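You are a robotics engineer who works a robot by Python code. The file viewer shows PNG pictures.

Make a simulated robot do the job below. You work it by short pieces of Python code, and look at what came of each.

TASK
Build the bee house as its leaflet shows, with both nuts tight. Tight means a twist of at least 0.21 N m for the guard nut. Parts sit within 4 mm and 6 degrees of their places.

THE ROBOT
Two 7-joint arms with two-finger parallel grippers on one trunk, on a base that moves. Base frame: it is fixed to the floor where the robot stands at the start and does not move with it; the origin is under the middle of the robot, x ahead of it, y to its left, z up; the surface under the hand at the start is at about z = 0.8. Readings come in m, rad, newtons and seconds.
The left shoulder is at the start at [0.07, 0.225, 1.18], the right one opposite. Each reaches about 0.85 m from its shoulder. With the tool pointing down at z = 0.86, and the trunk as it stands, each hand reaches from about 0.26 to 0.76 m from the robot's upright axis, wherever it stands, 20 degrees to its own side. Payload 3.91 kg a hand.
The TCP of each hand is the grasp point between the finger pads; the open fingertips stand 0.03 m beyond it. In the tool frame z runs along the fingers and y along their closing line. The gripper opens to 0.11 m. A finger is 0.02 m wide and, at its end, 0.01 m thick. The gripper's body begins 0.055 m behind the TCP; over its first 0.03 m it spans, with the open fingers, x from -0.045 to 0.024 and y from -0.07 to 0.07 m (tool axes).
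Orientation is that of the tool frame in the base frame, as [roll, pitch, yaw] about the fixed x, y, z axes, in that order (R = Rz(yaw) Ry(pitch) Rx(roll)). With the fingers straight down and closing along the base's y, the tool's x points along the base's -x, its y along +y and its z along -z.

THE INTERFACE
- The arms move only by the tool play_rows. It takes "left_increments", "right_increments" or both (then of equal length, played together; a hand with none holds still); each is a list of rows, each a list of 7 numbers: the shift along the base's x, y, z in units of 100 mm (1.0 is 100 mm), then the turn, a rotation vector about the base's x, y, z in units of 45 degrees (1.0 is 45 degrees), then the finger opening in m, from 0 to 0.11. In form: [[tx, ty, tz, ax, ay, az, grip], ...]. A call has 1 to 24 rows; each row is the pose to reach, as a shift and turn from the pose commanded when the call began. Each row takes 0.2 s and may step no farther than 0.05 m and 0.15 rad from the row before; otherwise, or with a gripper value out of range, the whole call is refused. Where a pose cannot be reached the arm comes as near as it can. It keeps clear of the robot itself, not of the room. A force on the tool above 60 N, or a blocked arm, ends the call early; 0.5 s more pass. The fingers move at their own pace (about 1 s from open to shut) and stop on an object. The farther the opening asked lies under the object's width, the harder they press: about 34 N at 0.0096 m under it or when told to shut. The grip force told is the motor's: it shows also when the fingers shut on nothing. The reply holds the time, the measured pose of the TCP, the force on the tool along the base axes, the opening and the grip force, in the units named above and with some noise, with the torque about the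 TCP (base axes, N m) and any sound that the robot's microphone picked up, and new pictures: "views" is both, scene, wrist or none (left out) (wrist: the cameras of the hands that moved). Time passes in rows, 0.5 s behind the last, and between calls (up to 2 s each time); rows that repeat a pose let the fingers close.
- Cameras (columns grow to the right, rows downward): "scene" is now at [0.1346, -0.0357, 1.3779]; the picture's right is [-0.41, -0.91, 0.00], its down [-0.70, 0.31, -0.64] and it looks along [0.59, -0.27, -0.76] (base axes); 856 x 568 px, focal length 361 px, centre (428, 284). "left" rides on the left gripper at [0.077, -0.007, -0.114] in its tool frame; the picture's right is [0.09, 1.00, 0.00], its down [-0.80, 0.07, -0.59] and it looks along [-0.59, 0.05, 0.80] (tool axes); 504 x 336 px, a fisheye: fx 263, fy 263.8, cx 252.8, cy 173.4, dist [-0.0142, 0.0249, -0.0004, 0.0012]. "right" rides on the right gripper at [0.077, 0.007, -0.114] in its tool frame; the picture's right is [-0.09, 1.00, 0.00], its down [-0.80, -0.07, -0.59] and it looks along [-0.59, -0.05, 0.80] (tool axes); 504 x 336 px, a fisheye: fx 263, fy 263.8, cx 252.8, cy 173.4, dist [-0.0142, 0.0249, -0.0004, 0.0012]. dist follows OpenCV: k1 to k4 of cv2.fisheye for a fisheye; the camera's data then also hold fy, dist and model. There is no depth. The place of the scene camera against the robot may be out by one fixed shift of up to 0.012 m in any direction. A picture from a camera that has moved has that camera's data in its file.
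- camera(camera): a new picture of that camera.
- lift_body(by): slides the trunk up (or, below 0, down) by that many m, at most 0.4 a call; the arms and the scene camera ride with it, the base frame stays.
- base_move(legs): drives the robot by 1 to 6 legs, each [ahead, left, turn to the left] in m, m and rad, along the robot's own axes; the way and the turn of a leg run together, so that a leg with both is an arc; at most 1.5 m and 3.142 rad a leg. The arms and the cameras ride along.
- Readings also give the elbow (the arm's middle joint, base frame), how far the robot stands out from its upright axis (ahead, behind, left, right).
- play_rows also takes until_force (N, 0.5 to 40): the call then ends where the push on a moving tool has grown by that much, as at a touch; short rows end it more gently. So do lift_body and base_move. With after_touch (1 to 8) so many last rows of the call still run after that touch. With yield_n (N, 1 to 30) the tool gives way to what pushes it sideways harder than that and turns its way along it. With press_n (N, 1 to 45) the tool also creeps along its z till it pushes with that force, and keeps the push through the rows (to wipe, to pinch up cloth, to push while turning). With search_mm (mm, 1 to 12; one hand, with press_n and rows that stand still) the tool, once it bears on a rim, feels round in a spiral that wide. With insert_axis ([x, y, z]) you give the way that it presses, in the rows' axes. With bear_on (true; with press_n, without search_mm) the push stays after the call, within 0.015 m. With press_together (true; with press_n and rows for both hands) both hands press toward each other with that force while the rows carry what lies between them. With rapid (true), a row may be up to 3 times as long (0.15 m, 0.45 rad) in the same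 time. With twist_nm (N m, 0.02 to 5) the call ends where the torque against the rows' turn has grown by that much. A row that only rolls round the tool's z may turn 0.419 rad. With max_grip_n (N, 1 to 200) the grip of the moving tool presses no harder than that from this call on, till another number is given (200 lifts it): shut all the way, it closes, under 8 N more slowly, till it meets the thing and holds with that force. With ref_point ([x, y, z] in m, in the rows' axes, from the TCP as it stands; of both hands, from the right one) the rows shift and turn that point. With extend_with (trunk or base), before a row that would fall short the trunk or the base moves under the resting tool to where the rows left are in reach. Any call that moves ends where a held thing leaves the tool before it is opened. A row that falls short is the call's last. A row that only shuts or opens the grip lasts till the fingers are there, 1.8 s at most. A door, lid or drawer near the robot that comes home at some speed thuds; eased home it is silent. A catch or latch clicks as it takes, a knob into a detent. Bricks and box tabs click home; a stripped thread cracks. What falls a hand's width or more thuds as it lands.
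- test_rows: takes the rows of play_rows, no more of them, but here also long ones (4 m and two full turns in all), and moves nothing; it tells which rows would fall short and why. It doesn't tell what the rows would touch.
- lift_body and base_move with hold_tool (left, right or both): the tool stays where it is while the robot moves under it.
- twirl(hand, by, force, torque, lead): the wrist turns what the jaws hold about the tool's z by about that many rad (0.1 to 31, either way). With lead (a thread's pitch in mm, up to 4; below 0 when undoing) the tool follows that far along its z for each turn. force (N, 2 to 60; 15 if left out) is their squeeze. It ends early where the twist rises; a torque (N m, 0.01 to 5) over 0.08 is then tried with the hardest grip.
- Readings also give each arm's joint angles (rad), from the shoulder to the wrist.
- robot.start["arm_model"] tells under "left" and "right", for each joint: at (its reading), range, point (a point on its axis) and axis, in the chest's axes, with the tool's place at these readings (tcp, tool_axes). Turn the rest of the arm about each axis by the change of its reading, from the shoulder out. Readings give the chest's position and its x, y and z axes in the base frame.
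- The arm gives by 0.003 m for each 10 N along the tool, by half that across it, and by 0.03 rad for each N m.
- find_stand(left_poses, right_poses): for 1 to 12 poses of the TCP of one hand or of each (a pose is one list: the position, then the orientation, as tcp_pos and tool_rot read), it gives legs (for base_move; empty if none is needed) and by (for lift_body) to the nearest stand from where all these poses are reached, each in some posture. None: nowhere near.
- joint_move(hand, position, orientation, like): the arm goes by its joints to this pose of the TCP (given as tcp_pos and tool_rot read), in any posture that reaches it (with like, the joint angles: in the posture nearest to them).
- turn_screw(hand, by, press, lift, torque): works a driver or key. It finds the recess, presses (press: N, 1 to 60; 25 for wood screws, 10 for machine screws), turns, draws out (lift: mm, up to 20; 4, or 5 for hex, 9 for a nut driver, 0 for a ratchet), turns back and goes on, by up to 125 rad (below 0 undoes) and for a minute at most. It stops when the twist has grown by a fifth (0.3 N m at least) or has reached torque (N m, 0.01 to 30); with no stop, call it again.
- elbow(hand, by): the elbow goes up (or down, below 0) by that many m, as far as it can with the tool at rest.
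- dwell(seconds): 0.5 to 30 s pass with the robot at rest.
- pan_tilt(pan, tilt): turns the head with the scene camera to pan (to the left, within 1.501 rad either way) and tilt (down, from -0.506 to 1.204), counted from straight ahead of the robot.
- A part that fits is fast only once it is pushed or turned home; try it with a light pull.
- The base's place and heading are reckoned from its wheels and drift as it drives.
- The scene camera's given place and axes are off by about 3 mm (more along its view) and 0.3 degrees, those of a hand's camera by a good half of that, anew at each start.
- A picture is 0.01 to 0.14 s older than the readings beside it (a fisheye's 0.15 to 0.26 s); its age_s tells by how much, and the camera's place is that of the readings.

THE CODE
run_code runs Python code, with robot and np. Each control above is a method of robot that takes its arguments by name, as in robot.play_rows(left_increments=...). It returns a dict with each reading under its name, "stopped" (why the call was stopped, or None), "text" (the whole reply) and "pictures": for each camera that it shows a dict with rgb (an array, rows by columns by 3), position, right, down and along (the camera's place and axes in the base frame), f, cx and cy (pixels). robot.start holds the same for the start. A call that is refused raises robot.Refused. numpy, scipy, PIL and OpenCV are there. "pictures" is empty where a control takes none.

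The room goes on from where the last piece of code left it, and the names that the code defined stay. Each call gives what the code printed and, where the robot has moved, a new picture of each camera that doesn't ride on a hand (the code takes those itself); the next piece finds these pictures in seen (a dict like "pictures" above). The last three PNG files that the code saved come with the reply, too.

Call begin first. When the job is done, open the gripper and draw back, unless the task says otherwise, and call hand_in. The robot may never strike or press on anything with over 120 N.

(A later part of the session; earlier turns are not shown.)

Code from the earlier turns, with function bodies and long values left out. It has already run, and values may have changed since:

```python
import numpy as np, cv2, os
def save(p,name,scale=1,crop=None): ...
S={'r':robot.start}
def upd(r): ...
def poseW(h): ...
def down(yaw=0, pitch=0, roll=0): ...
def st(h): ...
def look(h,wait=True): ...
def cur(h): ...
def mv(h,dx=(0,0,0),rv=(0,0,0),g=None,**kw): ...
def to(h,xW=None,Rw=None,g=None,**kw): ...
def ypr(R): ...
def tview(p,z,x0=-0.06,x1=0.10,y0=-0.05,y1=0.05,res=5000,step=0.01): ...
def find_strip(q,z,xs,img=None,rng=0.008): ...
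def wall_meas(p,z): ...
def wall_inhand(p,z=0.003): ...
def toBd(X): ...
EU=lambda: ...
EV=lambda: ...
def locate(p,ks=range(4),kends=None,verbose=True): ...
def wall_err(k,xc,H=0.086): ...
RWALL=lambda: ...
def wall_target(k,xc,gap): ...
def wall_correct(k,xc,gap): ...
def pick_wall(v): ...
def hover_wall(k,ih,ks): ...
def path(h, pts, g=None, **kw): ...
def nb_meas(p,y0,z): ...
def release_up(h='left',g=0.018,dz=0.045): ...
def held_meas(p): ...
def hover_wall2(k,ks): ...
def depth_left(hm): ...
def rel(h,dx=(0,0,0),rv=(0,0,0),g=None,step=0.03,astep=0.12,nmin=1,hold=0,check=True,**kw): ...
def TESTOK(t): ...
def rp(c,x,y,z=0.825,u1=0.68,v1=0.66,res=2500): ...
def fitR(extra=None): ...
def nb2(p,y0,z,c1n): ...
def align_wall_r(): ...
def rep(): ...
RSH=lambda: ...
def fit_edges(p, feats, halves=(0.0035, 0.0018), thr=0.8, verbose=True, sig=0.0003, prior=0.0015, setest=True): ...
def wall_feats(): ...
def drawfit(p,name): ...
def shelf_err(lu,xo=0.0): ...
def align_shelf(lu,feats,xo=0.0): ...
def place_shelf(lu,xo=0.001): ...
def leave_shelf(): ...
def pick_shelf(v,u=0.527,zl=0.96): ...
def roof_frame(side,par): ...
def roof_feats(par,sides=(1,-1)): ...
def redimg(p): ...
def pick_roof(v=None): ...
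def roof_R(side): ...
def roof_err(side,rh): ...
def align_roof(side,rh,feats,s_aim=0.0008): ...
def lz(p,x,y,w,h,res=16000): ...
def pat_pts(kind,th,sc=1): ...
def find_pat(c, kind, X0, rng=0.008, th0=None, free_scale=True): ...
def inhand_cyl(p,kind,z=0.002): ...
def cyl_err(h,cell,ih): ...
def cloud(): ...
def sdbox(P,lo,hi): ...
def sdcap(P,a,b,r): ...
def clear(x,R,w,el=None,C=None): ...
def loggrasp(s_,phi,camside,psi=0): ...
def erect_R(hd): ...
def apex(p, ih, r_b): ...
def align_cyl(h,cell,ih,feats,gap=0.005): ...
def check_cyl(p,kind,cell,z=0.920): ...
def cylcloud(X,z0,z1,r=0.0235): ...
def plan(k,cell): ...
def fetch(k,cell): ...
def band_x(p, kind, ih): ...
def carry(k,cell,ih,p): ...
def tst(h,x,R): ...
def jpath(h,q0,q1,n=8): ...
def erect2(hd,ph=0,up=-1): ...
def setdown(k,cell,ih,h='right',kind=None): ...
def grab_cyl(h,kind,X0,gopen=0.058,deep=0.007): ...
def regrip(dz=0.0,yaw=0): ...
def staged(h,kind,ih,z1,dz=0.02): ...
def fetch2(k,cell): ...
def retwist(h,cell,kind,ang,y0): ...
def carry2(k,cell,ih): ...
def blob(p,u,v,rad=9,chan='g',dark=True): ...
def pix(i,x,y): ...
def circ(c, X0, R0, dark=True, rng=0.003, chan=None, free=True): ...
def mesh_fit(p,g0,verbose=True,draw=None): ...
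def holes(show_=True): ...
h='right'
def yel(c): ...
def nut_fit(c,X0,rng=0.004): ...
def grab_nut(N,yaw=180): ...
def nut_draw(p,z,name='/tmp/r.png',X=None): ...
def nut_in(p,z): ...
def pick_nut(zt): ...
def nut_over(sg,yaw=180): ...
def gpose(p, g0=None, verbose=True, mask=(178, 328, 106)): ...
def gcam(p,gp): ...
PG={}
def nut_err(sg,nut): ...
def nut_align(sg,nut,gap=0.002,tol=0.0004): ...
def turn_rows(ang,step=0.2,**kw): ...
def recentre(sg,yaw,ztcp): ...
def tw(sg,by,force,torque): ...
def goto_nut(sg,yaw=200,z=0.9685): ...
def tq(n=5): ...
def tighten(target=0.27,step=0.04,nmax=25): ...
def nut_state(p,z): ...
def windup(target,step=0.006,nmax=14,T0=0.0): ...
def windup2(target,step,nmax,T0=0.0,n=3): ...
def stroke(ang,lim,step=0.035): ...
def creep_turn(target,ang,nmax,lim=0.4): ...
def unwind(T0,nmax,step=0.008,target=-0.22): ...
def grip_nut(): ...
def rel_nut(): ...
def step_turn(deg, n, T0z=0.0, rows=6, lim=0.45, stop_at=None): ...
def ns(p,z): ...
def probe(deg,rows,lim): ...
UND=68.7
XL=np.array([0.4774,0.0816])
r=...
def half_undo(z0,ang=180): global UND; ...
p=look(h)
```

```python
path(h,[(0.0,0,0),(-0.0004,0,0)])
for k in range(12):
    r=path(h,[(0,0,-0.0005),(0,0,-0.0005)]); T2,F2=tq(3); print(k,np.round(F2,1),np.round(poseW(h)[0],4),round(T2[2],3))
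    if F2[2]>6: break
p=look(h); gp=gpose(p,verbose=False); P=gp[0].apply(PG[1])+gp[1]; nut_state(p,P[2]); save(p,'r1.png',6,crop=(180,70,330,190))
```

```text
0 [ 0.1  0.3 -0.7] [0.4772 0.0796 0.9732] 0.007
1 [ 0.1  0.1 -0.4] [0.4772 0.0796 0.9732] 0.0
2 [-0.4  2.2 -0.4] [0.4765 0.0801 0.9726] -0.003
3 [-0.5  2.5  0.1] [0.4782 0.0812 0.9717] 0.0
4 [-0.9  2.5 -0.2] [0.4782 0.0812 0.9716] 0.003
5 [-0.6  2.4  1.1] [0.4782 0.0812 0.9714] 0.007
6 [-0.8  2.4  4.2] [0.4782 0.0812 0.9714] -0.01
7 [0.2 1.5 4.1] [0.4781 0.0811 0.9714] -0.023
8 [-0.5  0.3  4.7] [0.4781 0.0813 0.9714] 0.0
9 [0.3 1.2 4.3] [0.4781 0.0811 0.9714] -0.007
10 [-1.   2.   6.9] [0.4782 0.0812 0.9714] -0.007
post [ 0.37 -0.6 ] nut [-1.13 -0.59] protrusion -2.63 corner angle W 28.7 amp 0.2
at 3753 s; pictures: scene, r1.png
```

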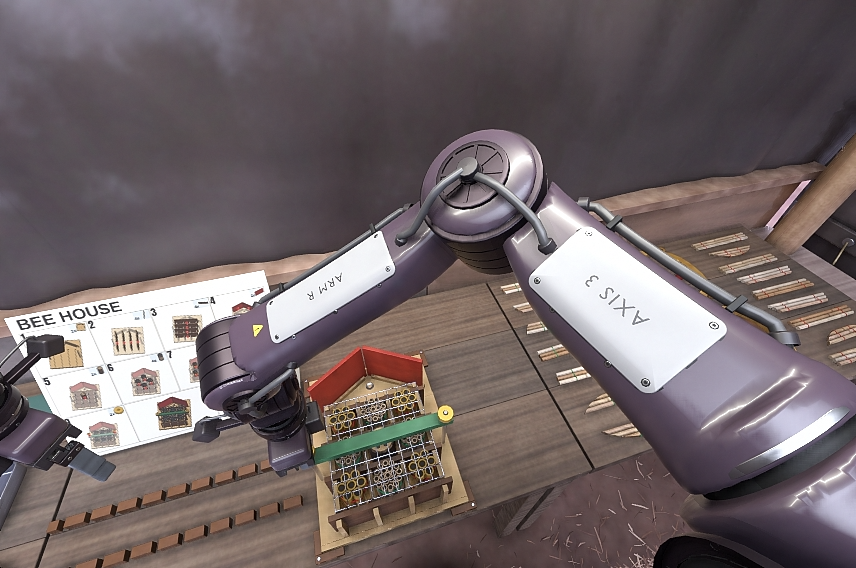

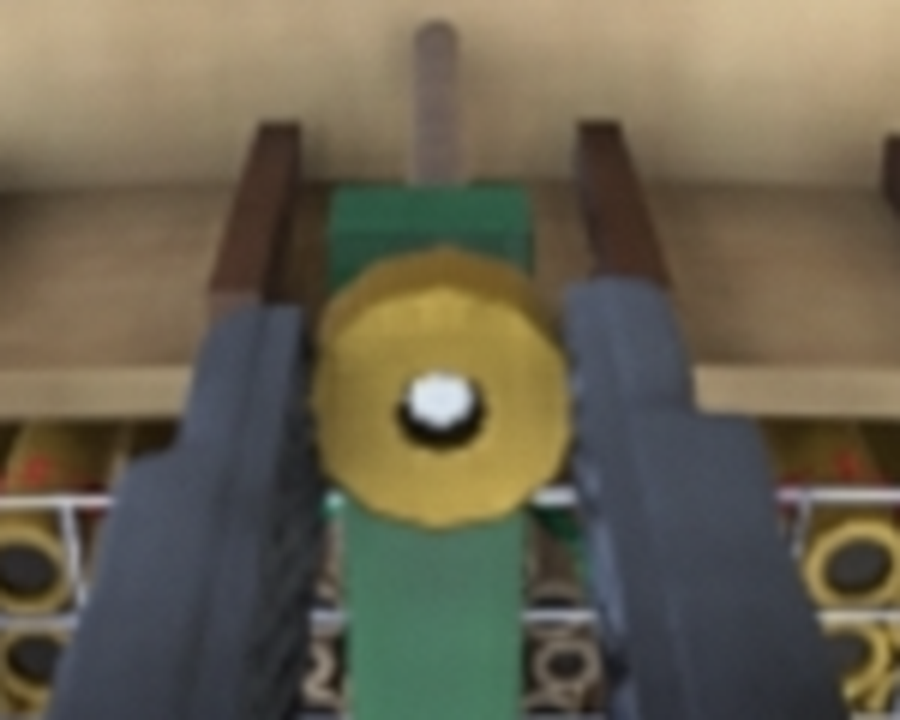

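```python
path(h,[(0,0,0.001),(0,0,0.0018)]); rel_nut()
x=cur(h)[0]; r=mv(h,[0,0,1.005-x[2]],step=0.006,until_force=3); print(r['stopped'])
r=to(h,None,down(200),astep=0.14)
p,P=goto_nut(-1,187,0.9675); nut_state(p,P[2]); PA=p; save(p,'a.png',2)
p,P=recentre(-1,263,0.9675)
T0=grip_nut()
o=step_turn(15,10,rows=24,lim=0.5,stop_at=0.3)
st(h)
```

```text
None
post in tool [ 0.79  0.73 39.56] z 0.9894
post in tool [ 0.12 -0.69 39.36] z 0.9892
post in tool [ 1.29 -0.12 17.81] z 0.9671
post in tool [ 0.33 -0.26 17.14] z 0.9667
post [-0.63 -1.12] nut [ 0.97 -1.13] protrusion 2.73 corner angle W 1.0 amp 0.15
post in tool [-0.61 -0.47 17.24] z 0.9669
post in tool [-0.66 -0.4  17.31] z 0.9666
post in tool [ 0.16 -0.13 17.7 ] z 0.9672
grip 0.0252 34.0
T0 [0.018 0.05  0.022] [-2.8  1.2  0.3]
yaw 248.1 [0.05, 0.05, 0.03] rest 0.034 [-2.   0.6 -0. ] 0.0252 []
yaw 232.9 [0.06, 0.01, 0.0] rest 0.022 [-4.8  1.6  0.8] 0.0252 []
yaw 218.4 [0.04, 0.08, 0.04] rest 0.02 [-4.3  0.9  0.8] 0.0252 []
yaw 203.1 [0.05, 0.0, 0.05] rest 0.016 [-6.1  2.7  1. ] 0.0252 []
yaw 188.1 [0.05, 0.05, 0.03] rest 0.024 [-5.6  2.3  1.1] 0.0252 []
yaw 173.4 [0.04, 0.02, 0.0] rest 0.012 [-5.5  4.6  0.7] 0.0252 []
yaw 158.2 [0.0, 0.06, 0.09] rest 0.026 [-4.6  4.1  0.3] 0.0252 []
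yaw 143.3 [0.06, 0.04, 0.04] rest 0.034 [-2.7  6.4  0. ] 0.0252 []
yaw 128.4 [0.06, 0.06, 0.04] rest 0.024 [-4.5  5.4  0.3] 0.0252 []
yaw 113.3 [0.01, 0.03, 0.02] rest 0.024 [-1.9  5.2  0. ] 0.0252 []
right W [ 0.4763 -0.154   0.9674] rpy [ -0.21  -0.29 113.31] F [-2.7  4.6  0.9] T [0.05 0.24 0.03] w 0.0252 gf 34.1 q [ 1.46  0.68 -1.86  1.93 -1.25 -0.21  0.82]
at 3858 s; pictures: scene, a.png
```

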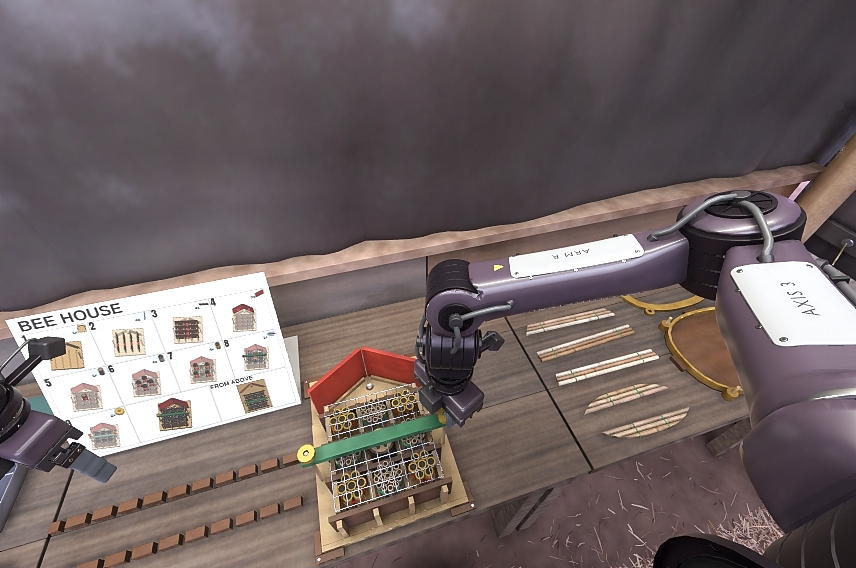

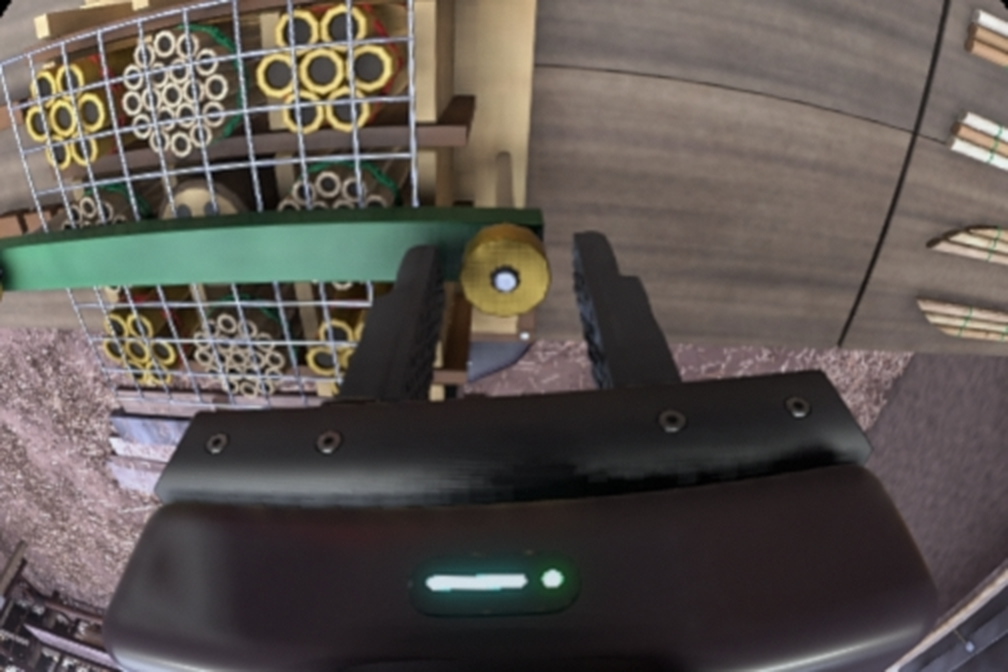

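```python
rel_nut()
p,P=recentre(-1,180,0.9675)
p,P=recentre(-1,248,0.9675); nut_state(p,P[2])
T0=grip_nut()
o=step_turn(15,6,rows=24,lim=0.2,stop_at=0.2)
o=step_turn(5,12,rows=24,lim=0.2,stop_at=0.2)
st(h)
```

```text
post in tool [ 0.18 -0.83 19.19] z 0.9683
post in tool [-0.5  -0.18 18.71] z 0.9677
post [ 0.28 -2.13] nut [ 1.93 -2.03] protrusion 2.83 corner angle W 0.8 amp 0.13
grip 0.0253 33.9
T0 [0.035 0.035 0.005] [-3.   1.9  0.1]
yaw 232.9 [0.01, 0.09, -0.03] rest 0.024 [-3.   1.2  2. ] 0.0253 []
yaw 218.4 [0.03, 0.0, 0.0] rest 0.018 [-2.1  1.8 -0. ] 0.0253 []
yaw 203.3 [0.04, 0.04, 0.04] rest 0.036 [-2.2  2.1 -0.4] 0.0253 []
yaw 188.0 [0.04, 0.04, 0.01] rest 0.008 [-0.7  4.4 -0.4] 0.0253 []
yaw 173.4 [0.06, 0.06, 0.04] rest 0.016 [-3.5  5.  -0.4] 0.0253 []
yaw 158.1 [0.06, 0.04, 0.05] rest 0.016 [-3.7  5.   1.2] 0.0253 []
yaw 153.4 [0.05, 0.01, 0.05] rest 0.05 [-3.6  5.2  0. ] 0.0253 []
yaw 148.0 [0.04, 0.02, 0.05] rest 0.034 [-3.4  4.8  0.3] 0.0253 []
yaw 143.0 [0.0, 0.04, 0.0] rest 0.032 [-0.   5.2  0.3] 0.0253 []
yaw 139.6 [0.04, 0.07, 0.01] rest 0.02 [ 0.6 -1.4  1.9] 0.0253 ['stopped in row 20 (right hand): the torque grew by the amount asked; the commanded pose is now the measured one']
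right W [ 0.4754 -0.1529  0.9679] rpy [  0.21  -0.29 139.61] F [ 0.3 -0.1  2.1] T [ 0.04 -0.01  0.04] w 0.0253 gf 33.8 q [ 1.5   0.67 -1.9   1.93 -1.23 -0.18  0.38]
at 3950 s; pictures: scene
```

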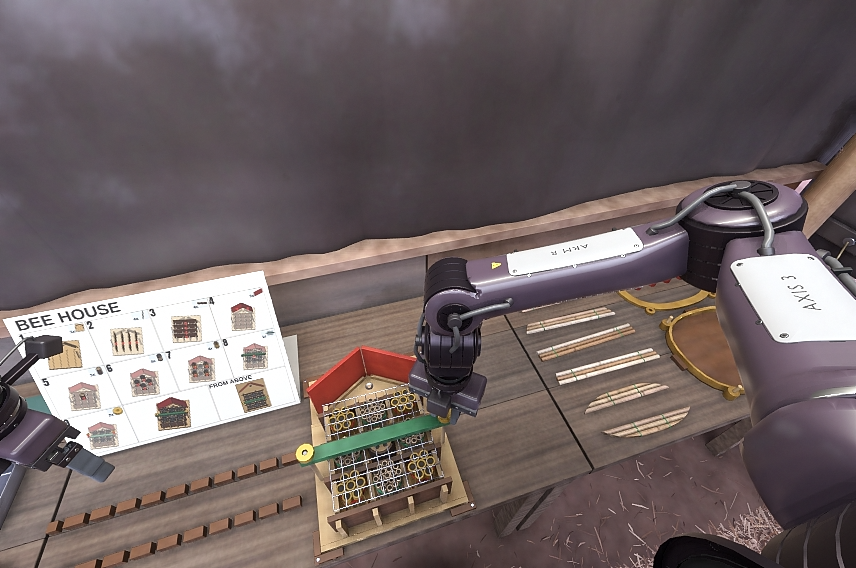

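```python
def steps(dang,n,lo=-0.5,hi=0.36,nq=4):
    for i in range(n):
        r=path(h,[(0,0,0,dang)]); t1=r[h+'_ft_torque'][2]; T,F=tq(nq)
        x=[l for l in r['text'].split('\n') if not any(l.startswith(k) for k in ['t:','left_','right','trunk','robot x','stands','chest','head'])]
        print(i,'yaw',round(ypr(poseW(h)[1])[2]%360,2),'q7',S['r'][h+'_joint angles'][6],'Tz',round(T[2],3),'(first',t1,')',np.round(F,1),r[h+'_grip_width'],x)
        if T[2]>=hi or T[2]<=lo: break
steps(-0.004,16)
T,F=tq(10); print('held',np.round(T,3))
```

```text
0 yaw 139.72 q7 0.375 Tz -0.008 (first -0.05 ) [-0.4  2.5  1.3] 0.0253 []
1 yaw 139.61 q7 0.377 Tz 0.198 (first 0.28 ) [-0.6  2.7  1.3] 0.0253 []
2 yaw 139.49 q7 0.377 Tz 0.225 (first 0.16 ) [-2.1  1.2  1.4] 0.0253 []
3 yaw 139.38 q7 0.379 Tz 0.252 (first 0.26 ) [-2.5  0.8  1.5] 0.0253 []
4 yaw 139.03 q7 0.382 Tz 0.368 (first 0.4 ) [-0.9  2.5  1. ] 0.0253 []
held [ 0.071 -0.085  0.323]
at 3967 s; pictures: scene
```

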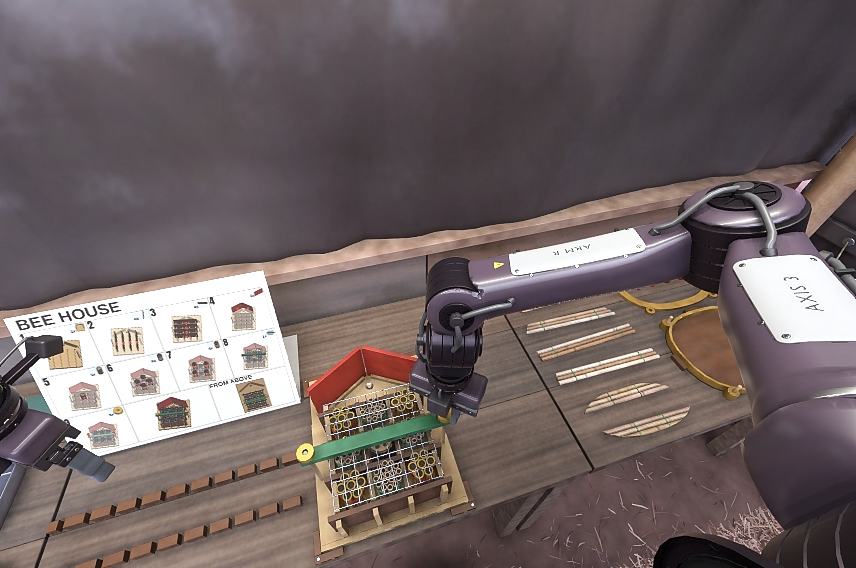

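```python
steps(0.004,20,lo=-0.3,hi=1.0,nq=3)
```

```text
0 yaw 138.98 q7 0.384 Tz 0.32 (first 0.27 ) [-1.4  2.5  1.1] 0.0253 []
1 yaw 139.03 q7 0.386 Tz 0.083 (first 0.11 ) [-2.7  1.2  1.4] 0.0253 []
2 yaw 139.03 q7 0.386 Tz 0.047 (first 0.04 ) [-2.8  1.4  1.7] 0.0253 []
3 yaw 139.61 q7 0.377 Tz -0.027 (first -0.02 ) [1.2 1.8 1.3] 0.0253 []
4 yaw 139.55 q7 0.38 Tz -0.02 (first 0.02 ) [ 0.8 -0.7  1.8] 0.0253 []
5 yaw 139.55 q7 0.38 Tz -0.003 (first -0.03 ) [ 0.5 -0.9  1.9] 0.0253 []
6 yaw 140.06 q7 0.374 Tz -0.027 (first -0.04 ) [ 0.3 -1.1  1.6] 0.0253 []
7 yaw 140.06 q7 0.374 Tz 0.0 (first 0.02 ) [ 0.3 -1.   1.6] 0.0253 []
8 yaw 140.47 q7 0.367 Tz -0.007 (first -0.05 ) [ 0.3 -1.1  1.8] 0.0253 []
9 yaw 140.64 q7 0.367 Tz 0.0 (first 0.01 ) [ 0.4 -0.9  1.8] 0.0253 []
10 yaw 141.04 q7 0.353 Tz -0.007 (first -0.02 ) [ 2.5  1.4 -0.1] 0.0253 []
11 yaw 141.04 q7 0.353 Tz -0.007 (first 0.01 ) [ 2.4  1.3 -0.1] 0.0253 []
12 yaw 141.55 q7 0.344 Tz 0.023 (first -0.02 ) [2.3 1.3 1.5] 0.0253 []
13 yaw 141.55 q7 0.344 Tz -0.013 (first 0.01 ) [2.1 1.6 1.4] 0.0253 []
14 yaw 142.01 q7 0.33 Tz -0.017 (first -0.02 ) [0.3 2.7 1.4] 0.0253 []
15 yaw 142.07 q7 0.328 Tz 0.013 (first -0.04 ) [0.  2.8 1.7] 0.0253 []
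16 yaw 142.13 q7 0.33 Tz 0.007 (first 0.04 ) [ 0.4  3.  -0. ] 0.0253 []
17 yaw 142.53 q7 0.325 Tz 0.007 (first -0.03 ) [0.  2.9 0.2] 0.0253 []
18 yaw 142.53 q7 0.323 Tz 0.003 (first -0.04 ) [ 0.1  3.  -0.1] 0.0253 []
19 yaw 143.04 q7 0.312 Tz -0.03 (first -0.06 ) [0.3 3.3 0.1] 0.0253 []
at 4004 s; pictures: scene
```

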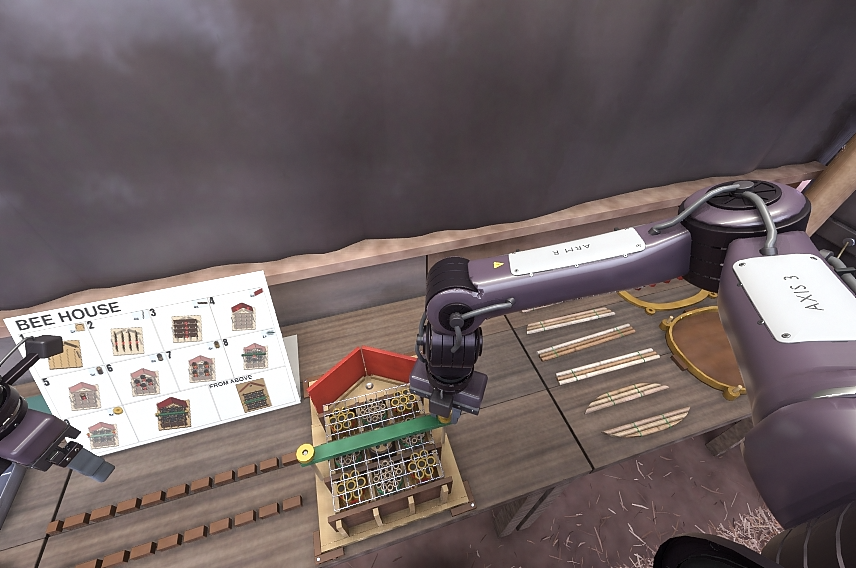

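```python
o=step_turn(5,3,rows=24,lim=0.2,stop_at=0.2)
steps(-0.004,16,hi=0.38)
T,F=tq(10); print('held',np.round(T,3))
rel_nut(); upd(robot.dwell(seconds=2)); T0=grip_nut()
probe(-12,6,0.07)
```

```text
yaw 139.3 [0.07, 0.02, 0.05] rest 0.034 [ 0.2 -0.8  1.8] 0.0253 ['stopped in row 22 (right hand): the torque grew by the amount asked; the commanded pose is now the measured one']
0 yaw 139.26 q7 0.379 Tz 0.018 (first 0.05 ) [ 2.   1.3 -0.1] 0.0253 []
1 yaw 139.21 q7 0.379 Tz 0.25 (first 0.22 ) [-2.1  0.6  1.5] 0.0253 []
2 yaw 139.21 q7 0.379 Tz 0.235 (first 0.24 ) [-2.5  0.5  1.4] 0.0253 []
3 yaw 138.75 q7 0.387 Tz 0.387 (first 0.4 ) [ 0.  -1.3  1.6] 0.0253 []
held [-0.043  0.001  0.367]
grip 0.0253 34.0
T0 [-0.01  -0.005  0.062] [-0.4 -0.5  1.1]
deg -12 lim 0.07 T before 0.073 yaw 138.5 -> 150.3 T after -0.03 w 0.0252 | None
at 4038 s; pictures: scene
```

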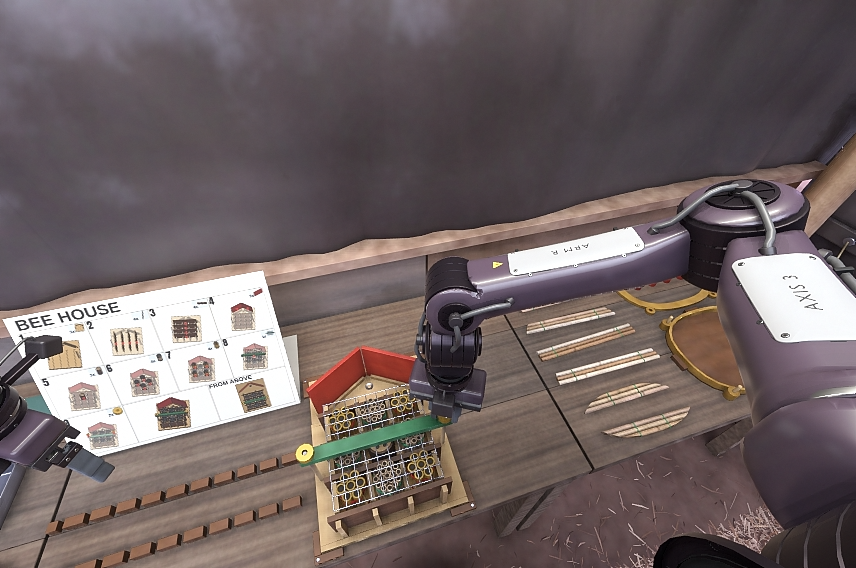

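```python
o=step_turn(9,1,rows=24,lim=0.2,stop_at=0.2)
o=step_turn(4,3,rows=24,lim=0.2,stop_at=0.2)
steps(-0.004,16,hi=0.36)
T,F=tq(10); print('held',np.round(T,3))
rel_nut()
x=cur(h)[0]; r=mv(h,[0,0,1.005-x[2]],step=0.006,until_force=3); print(r['stopped'])
r=to(h,None,down(200),astep=0.14)
p,P=goto_nut(1,200,0.9715); nut_state(p,P[2]); save(p,'r1.png',6,crop=(180,70,330,190)); save(p,'a.png',2)
```

```text
yaw 141.5 [0.01, 0.04, 0.04] rest 0.018 [-2.8  0.8  0.1] 0.0252 []
yaw 138.7 [0.03, 0.06, 0.01] rest 0.016 [ 0.4 -0.6  0.1] 0.0252 ['stopped in row 20 (right hand): the torque grew by the amount asked; the commanded pose is now the measured one']
0 yaw 138.69 q7 0.386 Tz 0.01 (first 0.03 ) [ 0.1 -0.7 -0.2] 0.0252 []
1 yaw 138.69 q7 0.386 Tz 0.258 (first 0.27 ) [ 1.8  1.3 -0.2] 0.0252 []
2 yaw 138.69 q7 0.386 Tz 0.252 (first 0.28 ) [ 0.8 -0.3  0.2] 0.0252 []
3 yaw 138.35 q7 0.391 Tz 0.445 (first 0.47 ) [ 0.6 -1.1 -0.2] 0.0252 []
held [-0.016 -0.023  0.411]
None
post in tool [-1.13  4.27 33.85] z 0.9897
post in tool [-0.54  0.45 35.28] z 0.9898
post in tool [1.700e-01 3.000e-02 3.534e+01] z 0.99
post in tool [ 0.23 -1.17 16.5 ] z 0.9716
post in tool [ 0.11 -0.63 16.85] z 0.9718
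post [ 3.08 -1.92] nut [ 2.28 -2.21] protrusion -1.37 corner angle W 3.4 amp 0.2
at 4084 s; pictures: scene, r1.png, a.png
```

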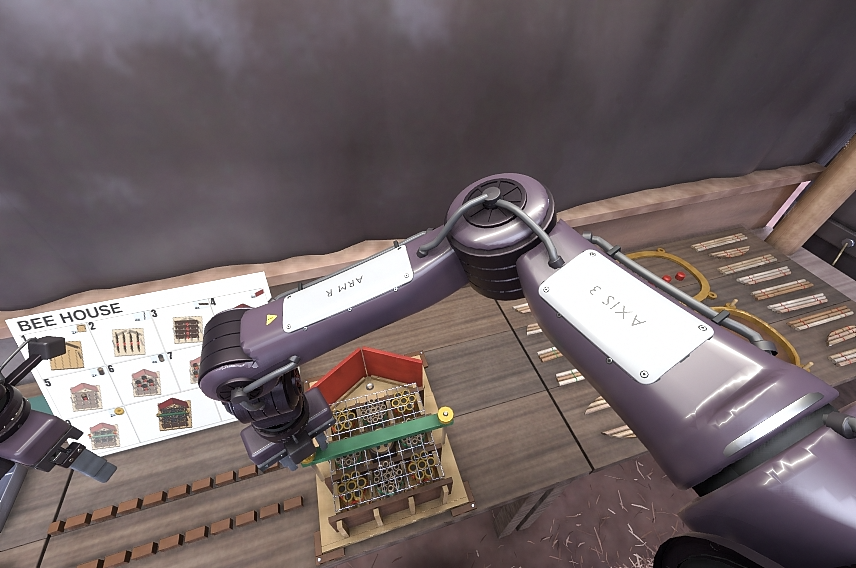

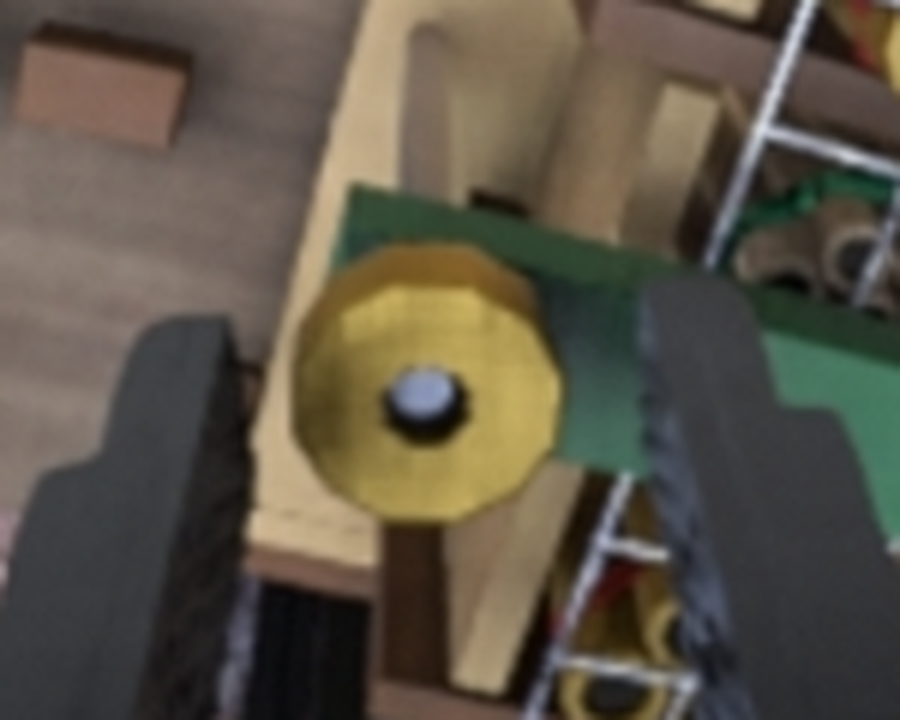

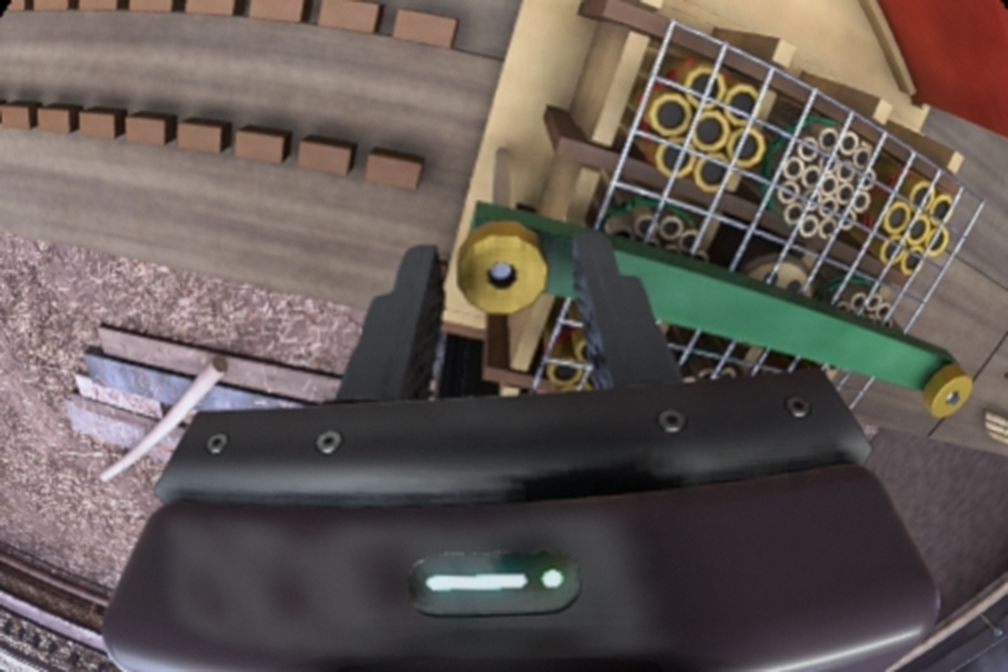

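```python
x=cur(h)[0]
r=to(h,[0.4774,0.0812,0.9715],down(275),astep=0.14,until_force=4); print(r['stopped'])
for it in range(3):
    p=look(h); zt=p['xe'][2]-0.9531; n=nut_in(p,zt); print('nut in tool',np.round(n*1000,2),np.round(p['xe'],4))
    e=n[:2]-np.array([0.0,-0.0004])
    if np.linalg.norm(e)<0.0007: break
    d=p['Re'].apply([e[0]*0.8,e[1]*0.8,0]); d[2]=0; mv(h,d,hold=1)
nut_state(p,p['xe'][2]-0.9505); save(p,'r1.png',6,crop=(180,70,330,190))
T0=grip_nut()
for k in range(8):
    r=path(h,[(0,0,-0.0005),(0,0,-0.0005)]); T2,F2=tq(3); print(k,np.round(F2,1),np.round(poseW(h)[0],4),round(T2[2],3))
    if F2[2]>3: break
p=look(h); nut_state(p,p['xe'][2]-0.9505); save(p,'r2.png',6,crop=(180,70,330,190))
```

```text
None
nut in tool [-1.14  0.65 18.39] [0.477  0.0815 0.9715]
nut in tool [-0.05  0.16 18.17] [0.4774 0.0804 0.9713]
post [0.04 0.12] nut [-1.8   0.04] protrusion -3.21 corner angle W 28.3 amp 0.12
grip 0.0249 34.3
T0 [-0.025 -0.005 -0.005] [ 0.  -0.9  0.6]
0 [-0.  -1.   0.5] [0.4763 0.0802 0.9713] 0.003
1 [ 0.  -1.2  1.3] [0.4762 0.0803 0.9709] 0.033
2 [ 0.1 -1.6  2.1] [0.4762 0.0816 0.9711] 0.0
3 [-0.2 -1.6  5. ] [0.4762 0.0817 0.9711] -0.003
post [ 0.4  -0.32] nut [-0.68 -0.55] protrusion -1.87 corner angle W 28.9 amp 0.15
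at 4101 s; pictures: scene, r1.png, r2.png
```

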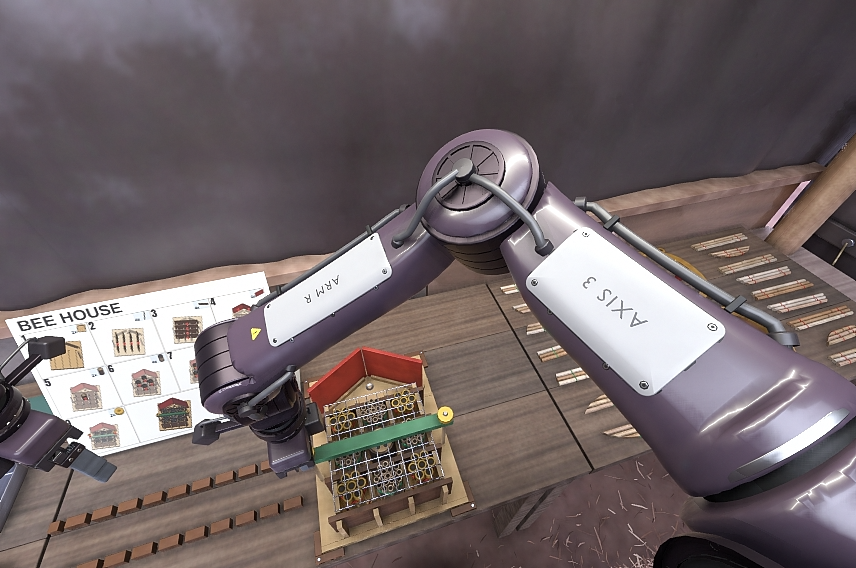

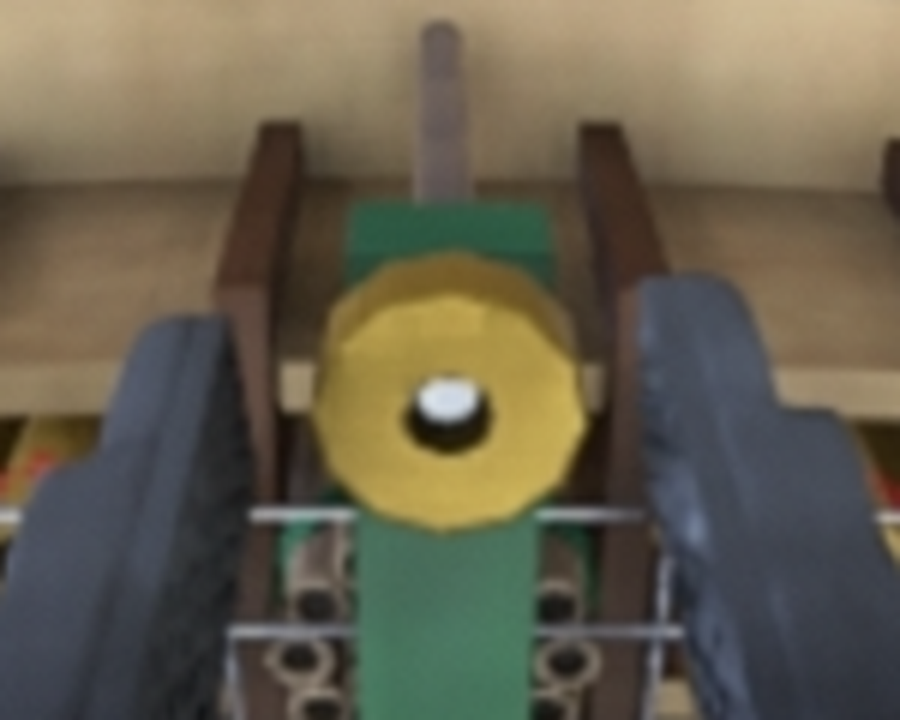

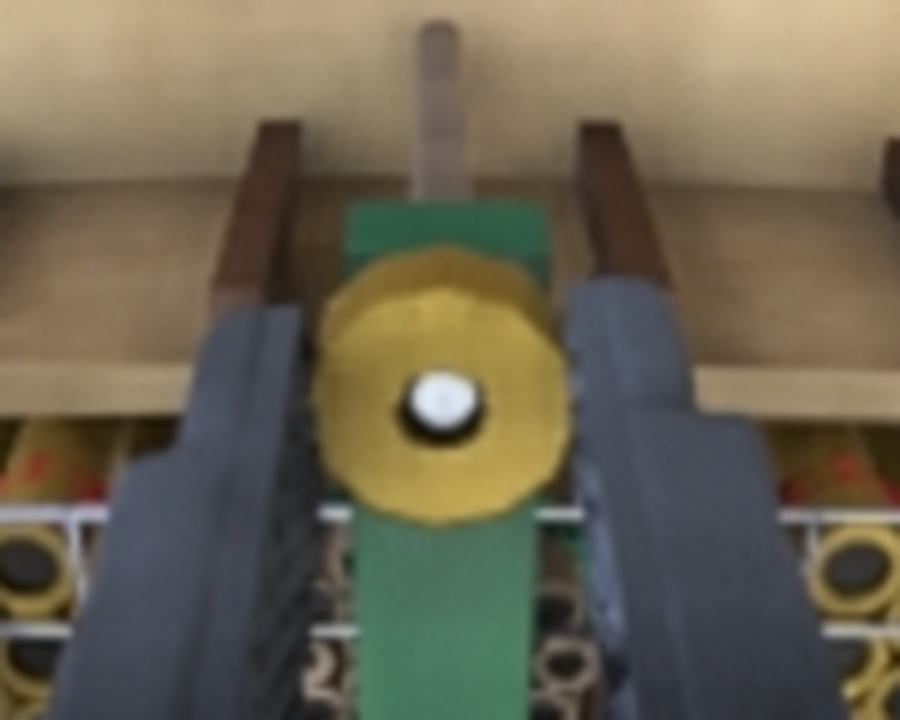

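```python
DONE_=0
def half_do(ang=180,dz=-0.0006,n=12,lim=0.3):
    global DONE_
    y0=ypr(poseW(h)[1])[2]%360
    r=path(h,[(0,0,dz*(k+1)/n,-np.radians(ang)*(k+1)/n) for k in range(n)],twist_nm=lim); t1=r[h+'_ft_torque'][2]
    y1=ypr(poseW(h)[1])[2]%360; DONE_+=y0-y1; T,F=tq(3)
    x=[l for l in r['text'].split('\n') if not any(l.startswith(k) for k in ['t:','left_','right','trunk','robot x','stands','chest','head'])]
    print('turned',round(DONE_,1),'yaw',round(y1,1),'T',t1,round(T[2],3),'F',np.round(F,1),'w',r[h+'_grip_width'],'z',round(poseW(h)[0][2],4),x)
    return r
r=half_do()
r=path(h,[(0,0,0.001),(0,0,0.002),(0,0,0.003),(0,0,0.003)]); T2,F2=tq(2); print('pull',np.round(F2,1),np.round(poseW(h)[0],4))
r=path(h,[(0,0,-0.001),(0,0,-0.0015)]); T2,F2=tq(2); print(np.round(F2,1))
```

```text
turned 180.2 yaw 95.0 T 0.05 -0.027 F [-0.1 -2.   2.4] w 0.025 z 0.9708 []
pull [-0.5 -1.8  0.1] [0.4772 0.0808 0.9708]
[-2.7 -1.3 -0. ]
at 4108 s; pictures: scene
```

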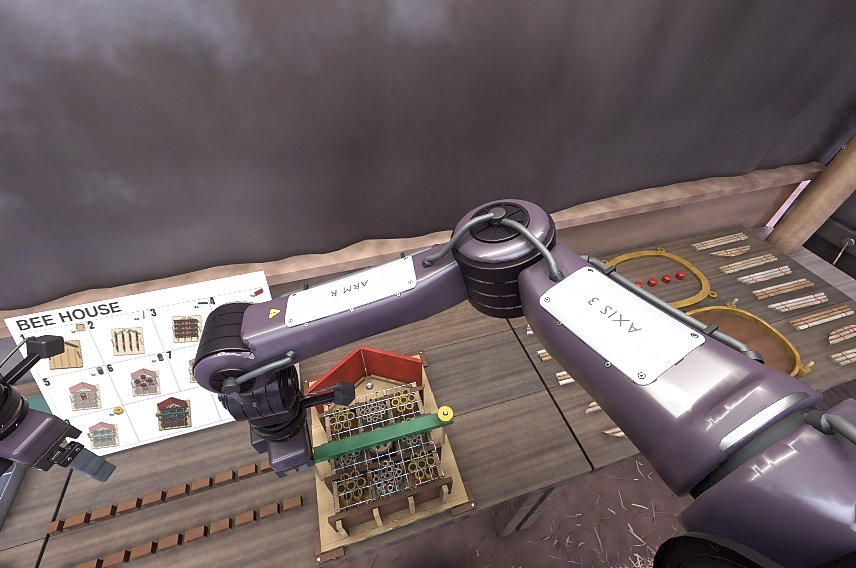

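```python
tot=0
for k in range(5):
    r=path(h,[(0,0,0.0005),(0,0,0.001),(0,0,0.001)]); T2,F2=tq(2); tot+=0.001; print(np.round(F2,1),np.round(poseW(h)[0],4))
    if F2[2]<-3 or poseW(h)[0][2]>0.9722: break
r=path(h,[(0,0,-tot/2),(0,0,-tot)]); T2,F2=tq(2); print(np.round(F2,1),np.round(poseW(h)[0],4))
```

```text
[-2.5 -1.   0. ] [0.4773 0.0808 0.9708]
[-1.5  2.1 -1.3] [0.4774 0.0808 0.9709]
[-1.7  1.9 -2.4] [0.4772 0.0818 0.9719]
[-2.6  1.5 -3.6] [0.4768 0.0784 0.972 ]
[-1.7  2.2 -0.1] [0.4771 0.0806 0.9705]
at 4117 s; pictures: scene
```

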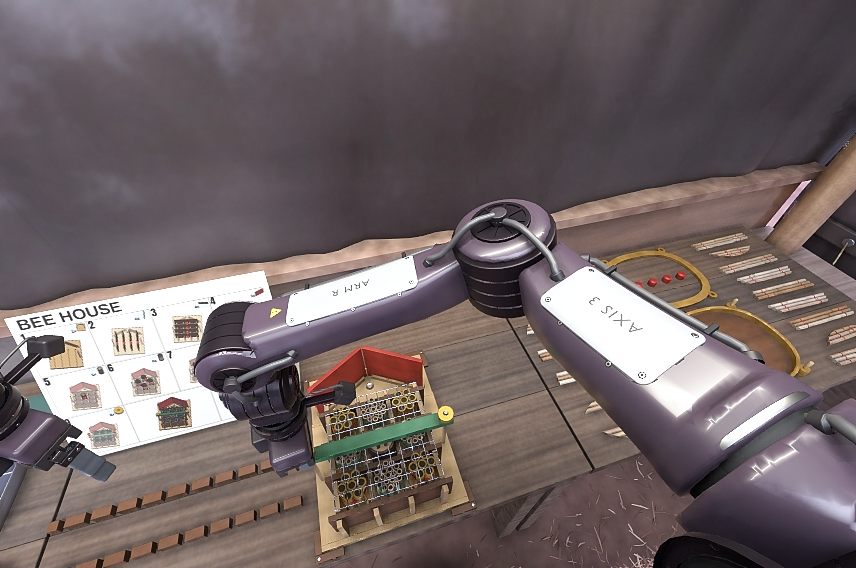

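```python
def regrip_left(z0,yaw=275):
    rel_nut()
    r=to(h,[0.4773,0.0810,z0],down(185),astep=0.14); r=to(h,[0.4773,0.0810,z0],down(yaw),astep=0.14)
    for it in range(3):
        p=look(h); zt=p['xe'][2]-(0.9531-DONE_/360*0.00125); n=nut_in(p,zt)
        e=n[:2]-np.array([0.0,-0.0004])
        if np.linalg.norm(e)<0.0008 or it==2: break
        d=p['Re'].apply([e[0]*0.8,e[1]*0.8,0]); d[2]=0; mv(h,d,hold=1)
    nut_state(p,p['xe'][2]-0.9505)
    r=mv(h,g=0.0,hold=7); return p
for i in range(4):
    regrip_left(0.9715-DONE_/360*0.00125)
    r=half_do()
    if r['stopped']: break
```

```text
post [ 0.36 -0.43] nut [-0.6  -0.42] protrusion -1.69 corner angle W 27.3 amp 0.16
turned 360.2 yaw 94.7 T 0.06 0.043 F [-0.9 -2.4  3.2] w 0.0251 z 0.9721 []
post [ 0.   -0.33] nut [-0.6  -0.36] protrusion -1.03 corner angle W 27.6 amp 0.17
turned 540.2 yaw 95.3 T 0.06 -0.017 F [1.2 1.  2.4] w 0.0251 z 0.9687 []
post [-0.51 -0.76] nut [-0.78 -0.83] protrusion -0.46 corner angle W 26.8 amp 0.16
turned 719.8 yaw 95.3 T 0.1 0.08 F [-3.6  0.2  1.1] w 0.0251 z 0.9685 []
post [ 0.48 -0.71] nut [ 0.56 -0.83] protrusion 0.14 corner angle W 27.2 amp 0.15
turned 899.8 yaw 94.8 T 0.05 0.0 F [-1.2  2.4  2. ] w 0.0249 z 0.9687 []
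at 4178 s; pictures: scene
```

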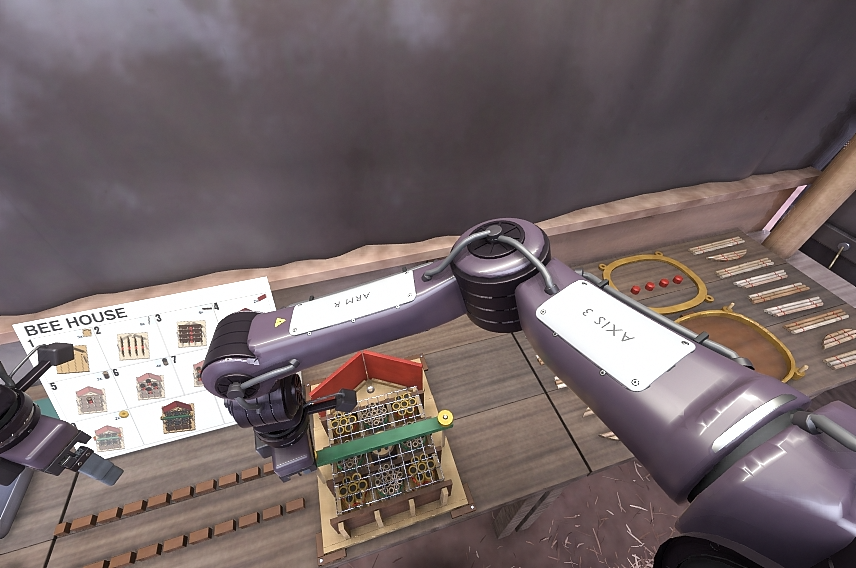

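```python
for i in range(2):
    regrip_left(0.9715-DONE_/360*0.00125)
    r=half_do(n=20)
    if r['stopped']: break
st(h); print(S['r']['chest position'])
```

```text
post [ 0.03 -0.6 ] nut [ 0.4 -0.7] protrusion 0.63 corner angle W 27.3 amp 0.15
turned 1079.3 yaw 95.3 T 0.08 0.023 F [-2.5 -1.   0.1] w 0.0249 z 0.9681 []
post [-0.05 -0.09] nut [ 0.7  -0.09] protrusion 1.29 corner angle W 27.6 amp 0.15
turned 1259.3 yaw 95.1 T 0.12 0.013 F [-0.9 -2.5 -0.1] w 0.0252 z 0.9667 []
right W [0.4775 0.0806 0.9667] rpy [-9.000e-02  1.700e-01  9.497e+01] F [-1.  -2.  -0.9] T [-0.01 -0.04 -0.03] w 0.0252 gf 33.4 q [ 1.44 -0.11 -1.86  1.37 -1.27 -0.08  1.4 ] 
[0.1423, -0.24, 1.3641]
at 4211 s; pictures: scene
```

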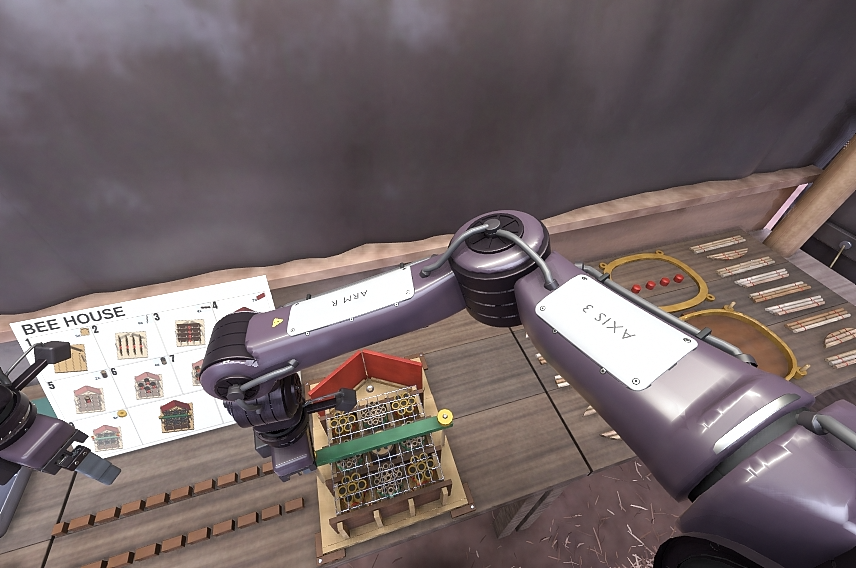

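```python
regrip_left(0.9675)
y0=ypr(poseW(h)[1])[2]%360
o=step_turn(15,12,rows=24,lim=0.36,stop_at=0.3)
DONE_+=y0-ypr(poseW(h)[1])[2]%360; print(DONE_); st(h)
```

```text
post [ 0.04 -0.36] nut [ 1.1  -0.36] protrusion 1.8 corner angle W 28.0 amp 0.15
yaw 260.2 [0.18, 0.12, 0.14] rest 0.088 [ 0.1 -0.5  3. ] 0.0253 []
yaw 245.2 [0.19, 0.1, 0.07] rest 0.062 [ 0.5 -1.4  2.5] 0.0253 []
yaw 230.0 [0.23, 0.11, 0.08] rest 0.074 [ 0.9 -2.5  2.6] 0.0253 []
yaw 215.0 [0.25, 0.08, 0.05] rest 0.07 [ 0.9 -2.7  1.9] 0.0253 []
yaw 200.0 [0.22, 0.09, 0.12] rest 0.09 [ 1.7 -2.6  0. ] 0.0253 []
yaw 185.0 [0.19, 0.11, 0.1] rest 0.088 [-0.  -3.7 -0.3] 0.0253 []
yaw 170.1 [0.2, 0.12, 0.04] rest 0.088 [ 1.1 -2.7  0.1] 0.0253 []
yaw 155.0 [0.24, 0.14, 0.13] rest 0.092 [-0.4 -2.1  0.1] 0.0253 []
yaw 140.2 [0.16, 0.1, 0.1] rest 0.074 [-2.3 -3.8 -0. ] 0.0253 []
yaw 124.9 [0.26, 0.19, 0.11] rest 0.094 [-1.5 -3.8  0. ] 0.0253 []
yaw 110.0 [0.23, 0.14, 0.13] rest 0.082 [-1.  -3.7  0. ] 0.0254 []
yaw 95.1 [0.28, 0.12, 0.11] rest 0.094 [-1.6 -4.   0. ] 0.0254 []
1439.25
right W [0.4753 0.0809 0.9681] rpy [3.000e-02 1.100e-01 9.509e+01] F [-1.1 -4.8  0.6] T [-0.12 -0.02  0.09] w 0.0254 gf 34.2 q [ 1.42 -0.11 -1.85  1.36 -1.28 -0.09  1.39]
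at 4339 s; pictures: scene
```

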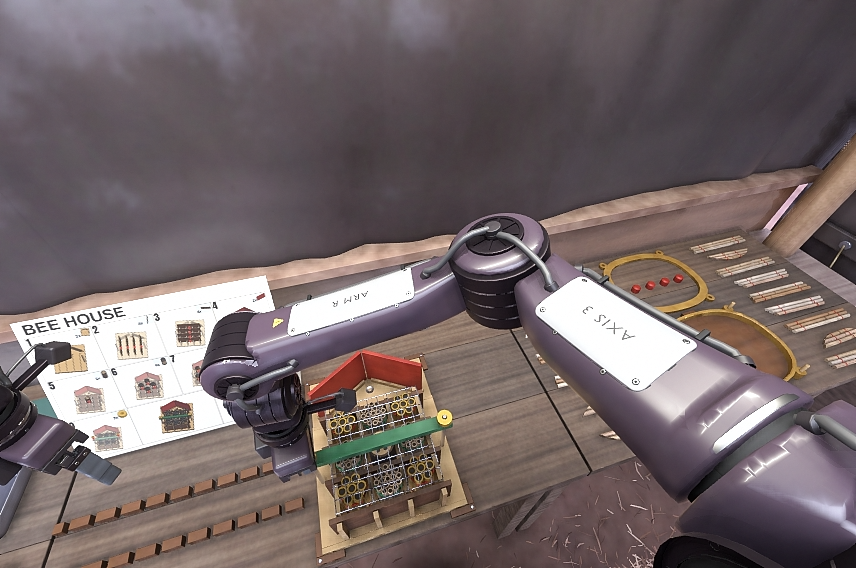

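```python
regrip_left(0.9670)
y0=ypr(poseW(h)[1])[2]%360
o=step_turn(12,15,rows=24,lim=0.36,stop_at=0.3)
DONE_+=y0-ypr(poseW(h)[1])[2]%360; print(DONE_); st(h)
```

```text
post [ 1.19 -0.47] nut [ 2.56 -0.42] protrusion 2.32 corner angle W 29.3 amp 0.14
yaw 263.1 [0.29, 0.13, 0.14] rest 0.106 [ 0.4 -1.1  2.4] 0.0252 []
yaw 256.8 [0.07, 0.04, 0.06] rest 0.086 [-0.  -2.1  0. ] 0.0252 ['stopped in row 16 (right hand): the torque grew by the amount asked; the commanded pose is now the measured one']
1457.5900000000001
right W [0.4755 0.0819 0.9677] rpy [  -0.32    0.23 -103.17] F [ 0.2 -1.4  0.7] T [-0.01  0.02  0.11] w 0.0252 gf 33.6 q [ 1.6  -0.18 -2.08  1.42 -1.06  0.11 -1.3 ]
at 4371 s; pictures: scene
```

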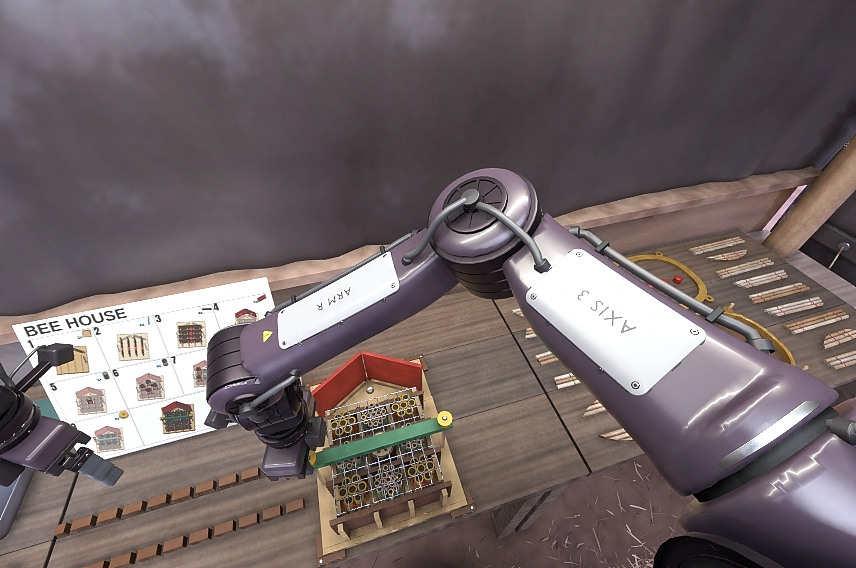

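```python
steps(-0.004,20,hi=0.44,nq=6)
T,F=tq(10); print('held',np.round(T,3),np.round(F,1))
```

```text
0 yaw 257.06 q7 -1.299 Tz 0.15 (first 0.12 ) [-0.1 -2.3  0.1] 0.0252 []
1 yaw 256.78 q7 -1.295 Tz 0.308 (first 0.42 ) [-0.1 -2.3 -0.1] 0.0252 []
2 yaw 256.78 q7 -1.295 Tz 0.312 (first 0.29 ) [ 0.  -2.   0.1] 0.0252 []
3 yaw 256.49 q7 -1.293 Tz 0.488 (first 0.54 ) [ 0.1 -2.3  0.1] 0.0252 []
held [0.102 0.071 0.359] [ 0.1 -2.6  0.1]
at 4390 s; pictures: scene
```

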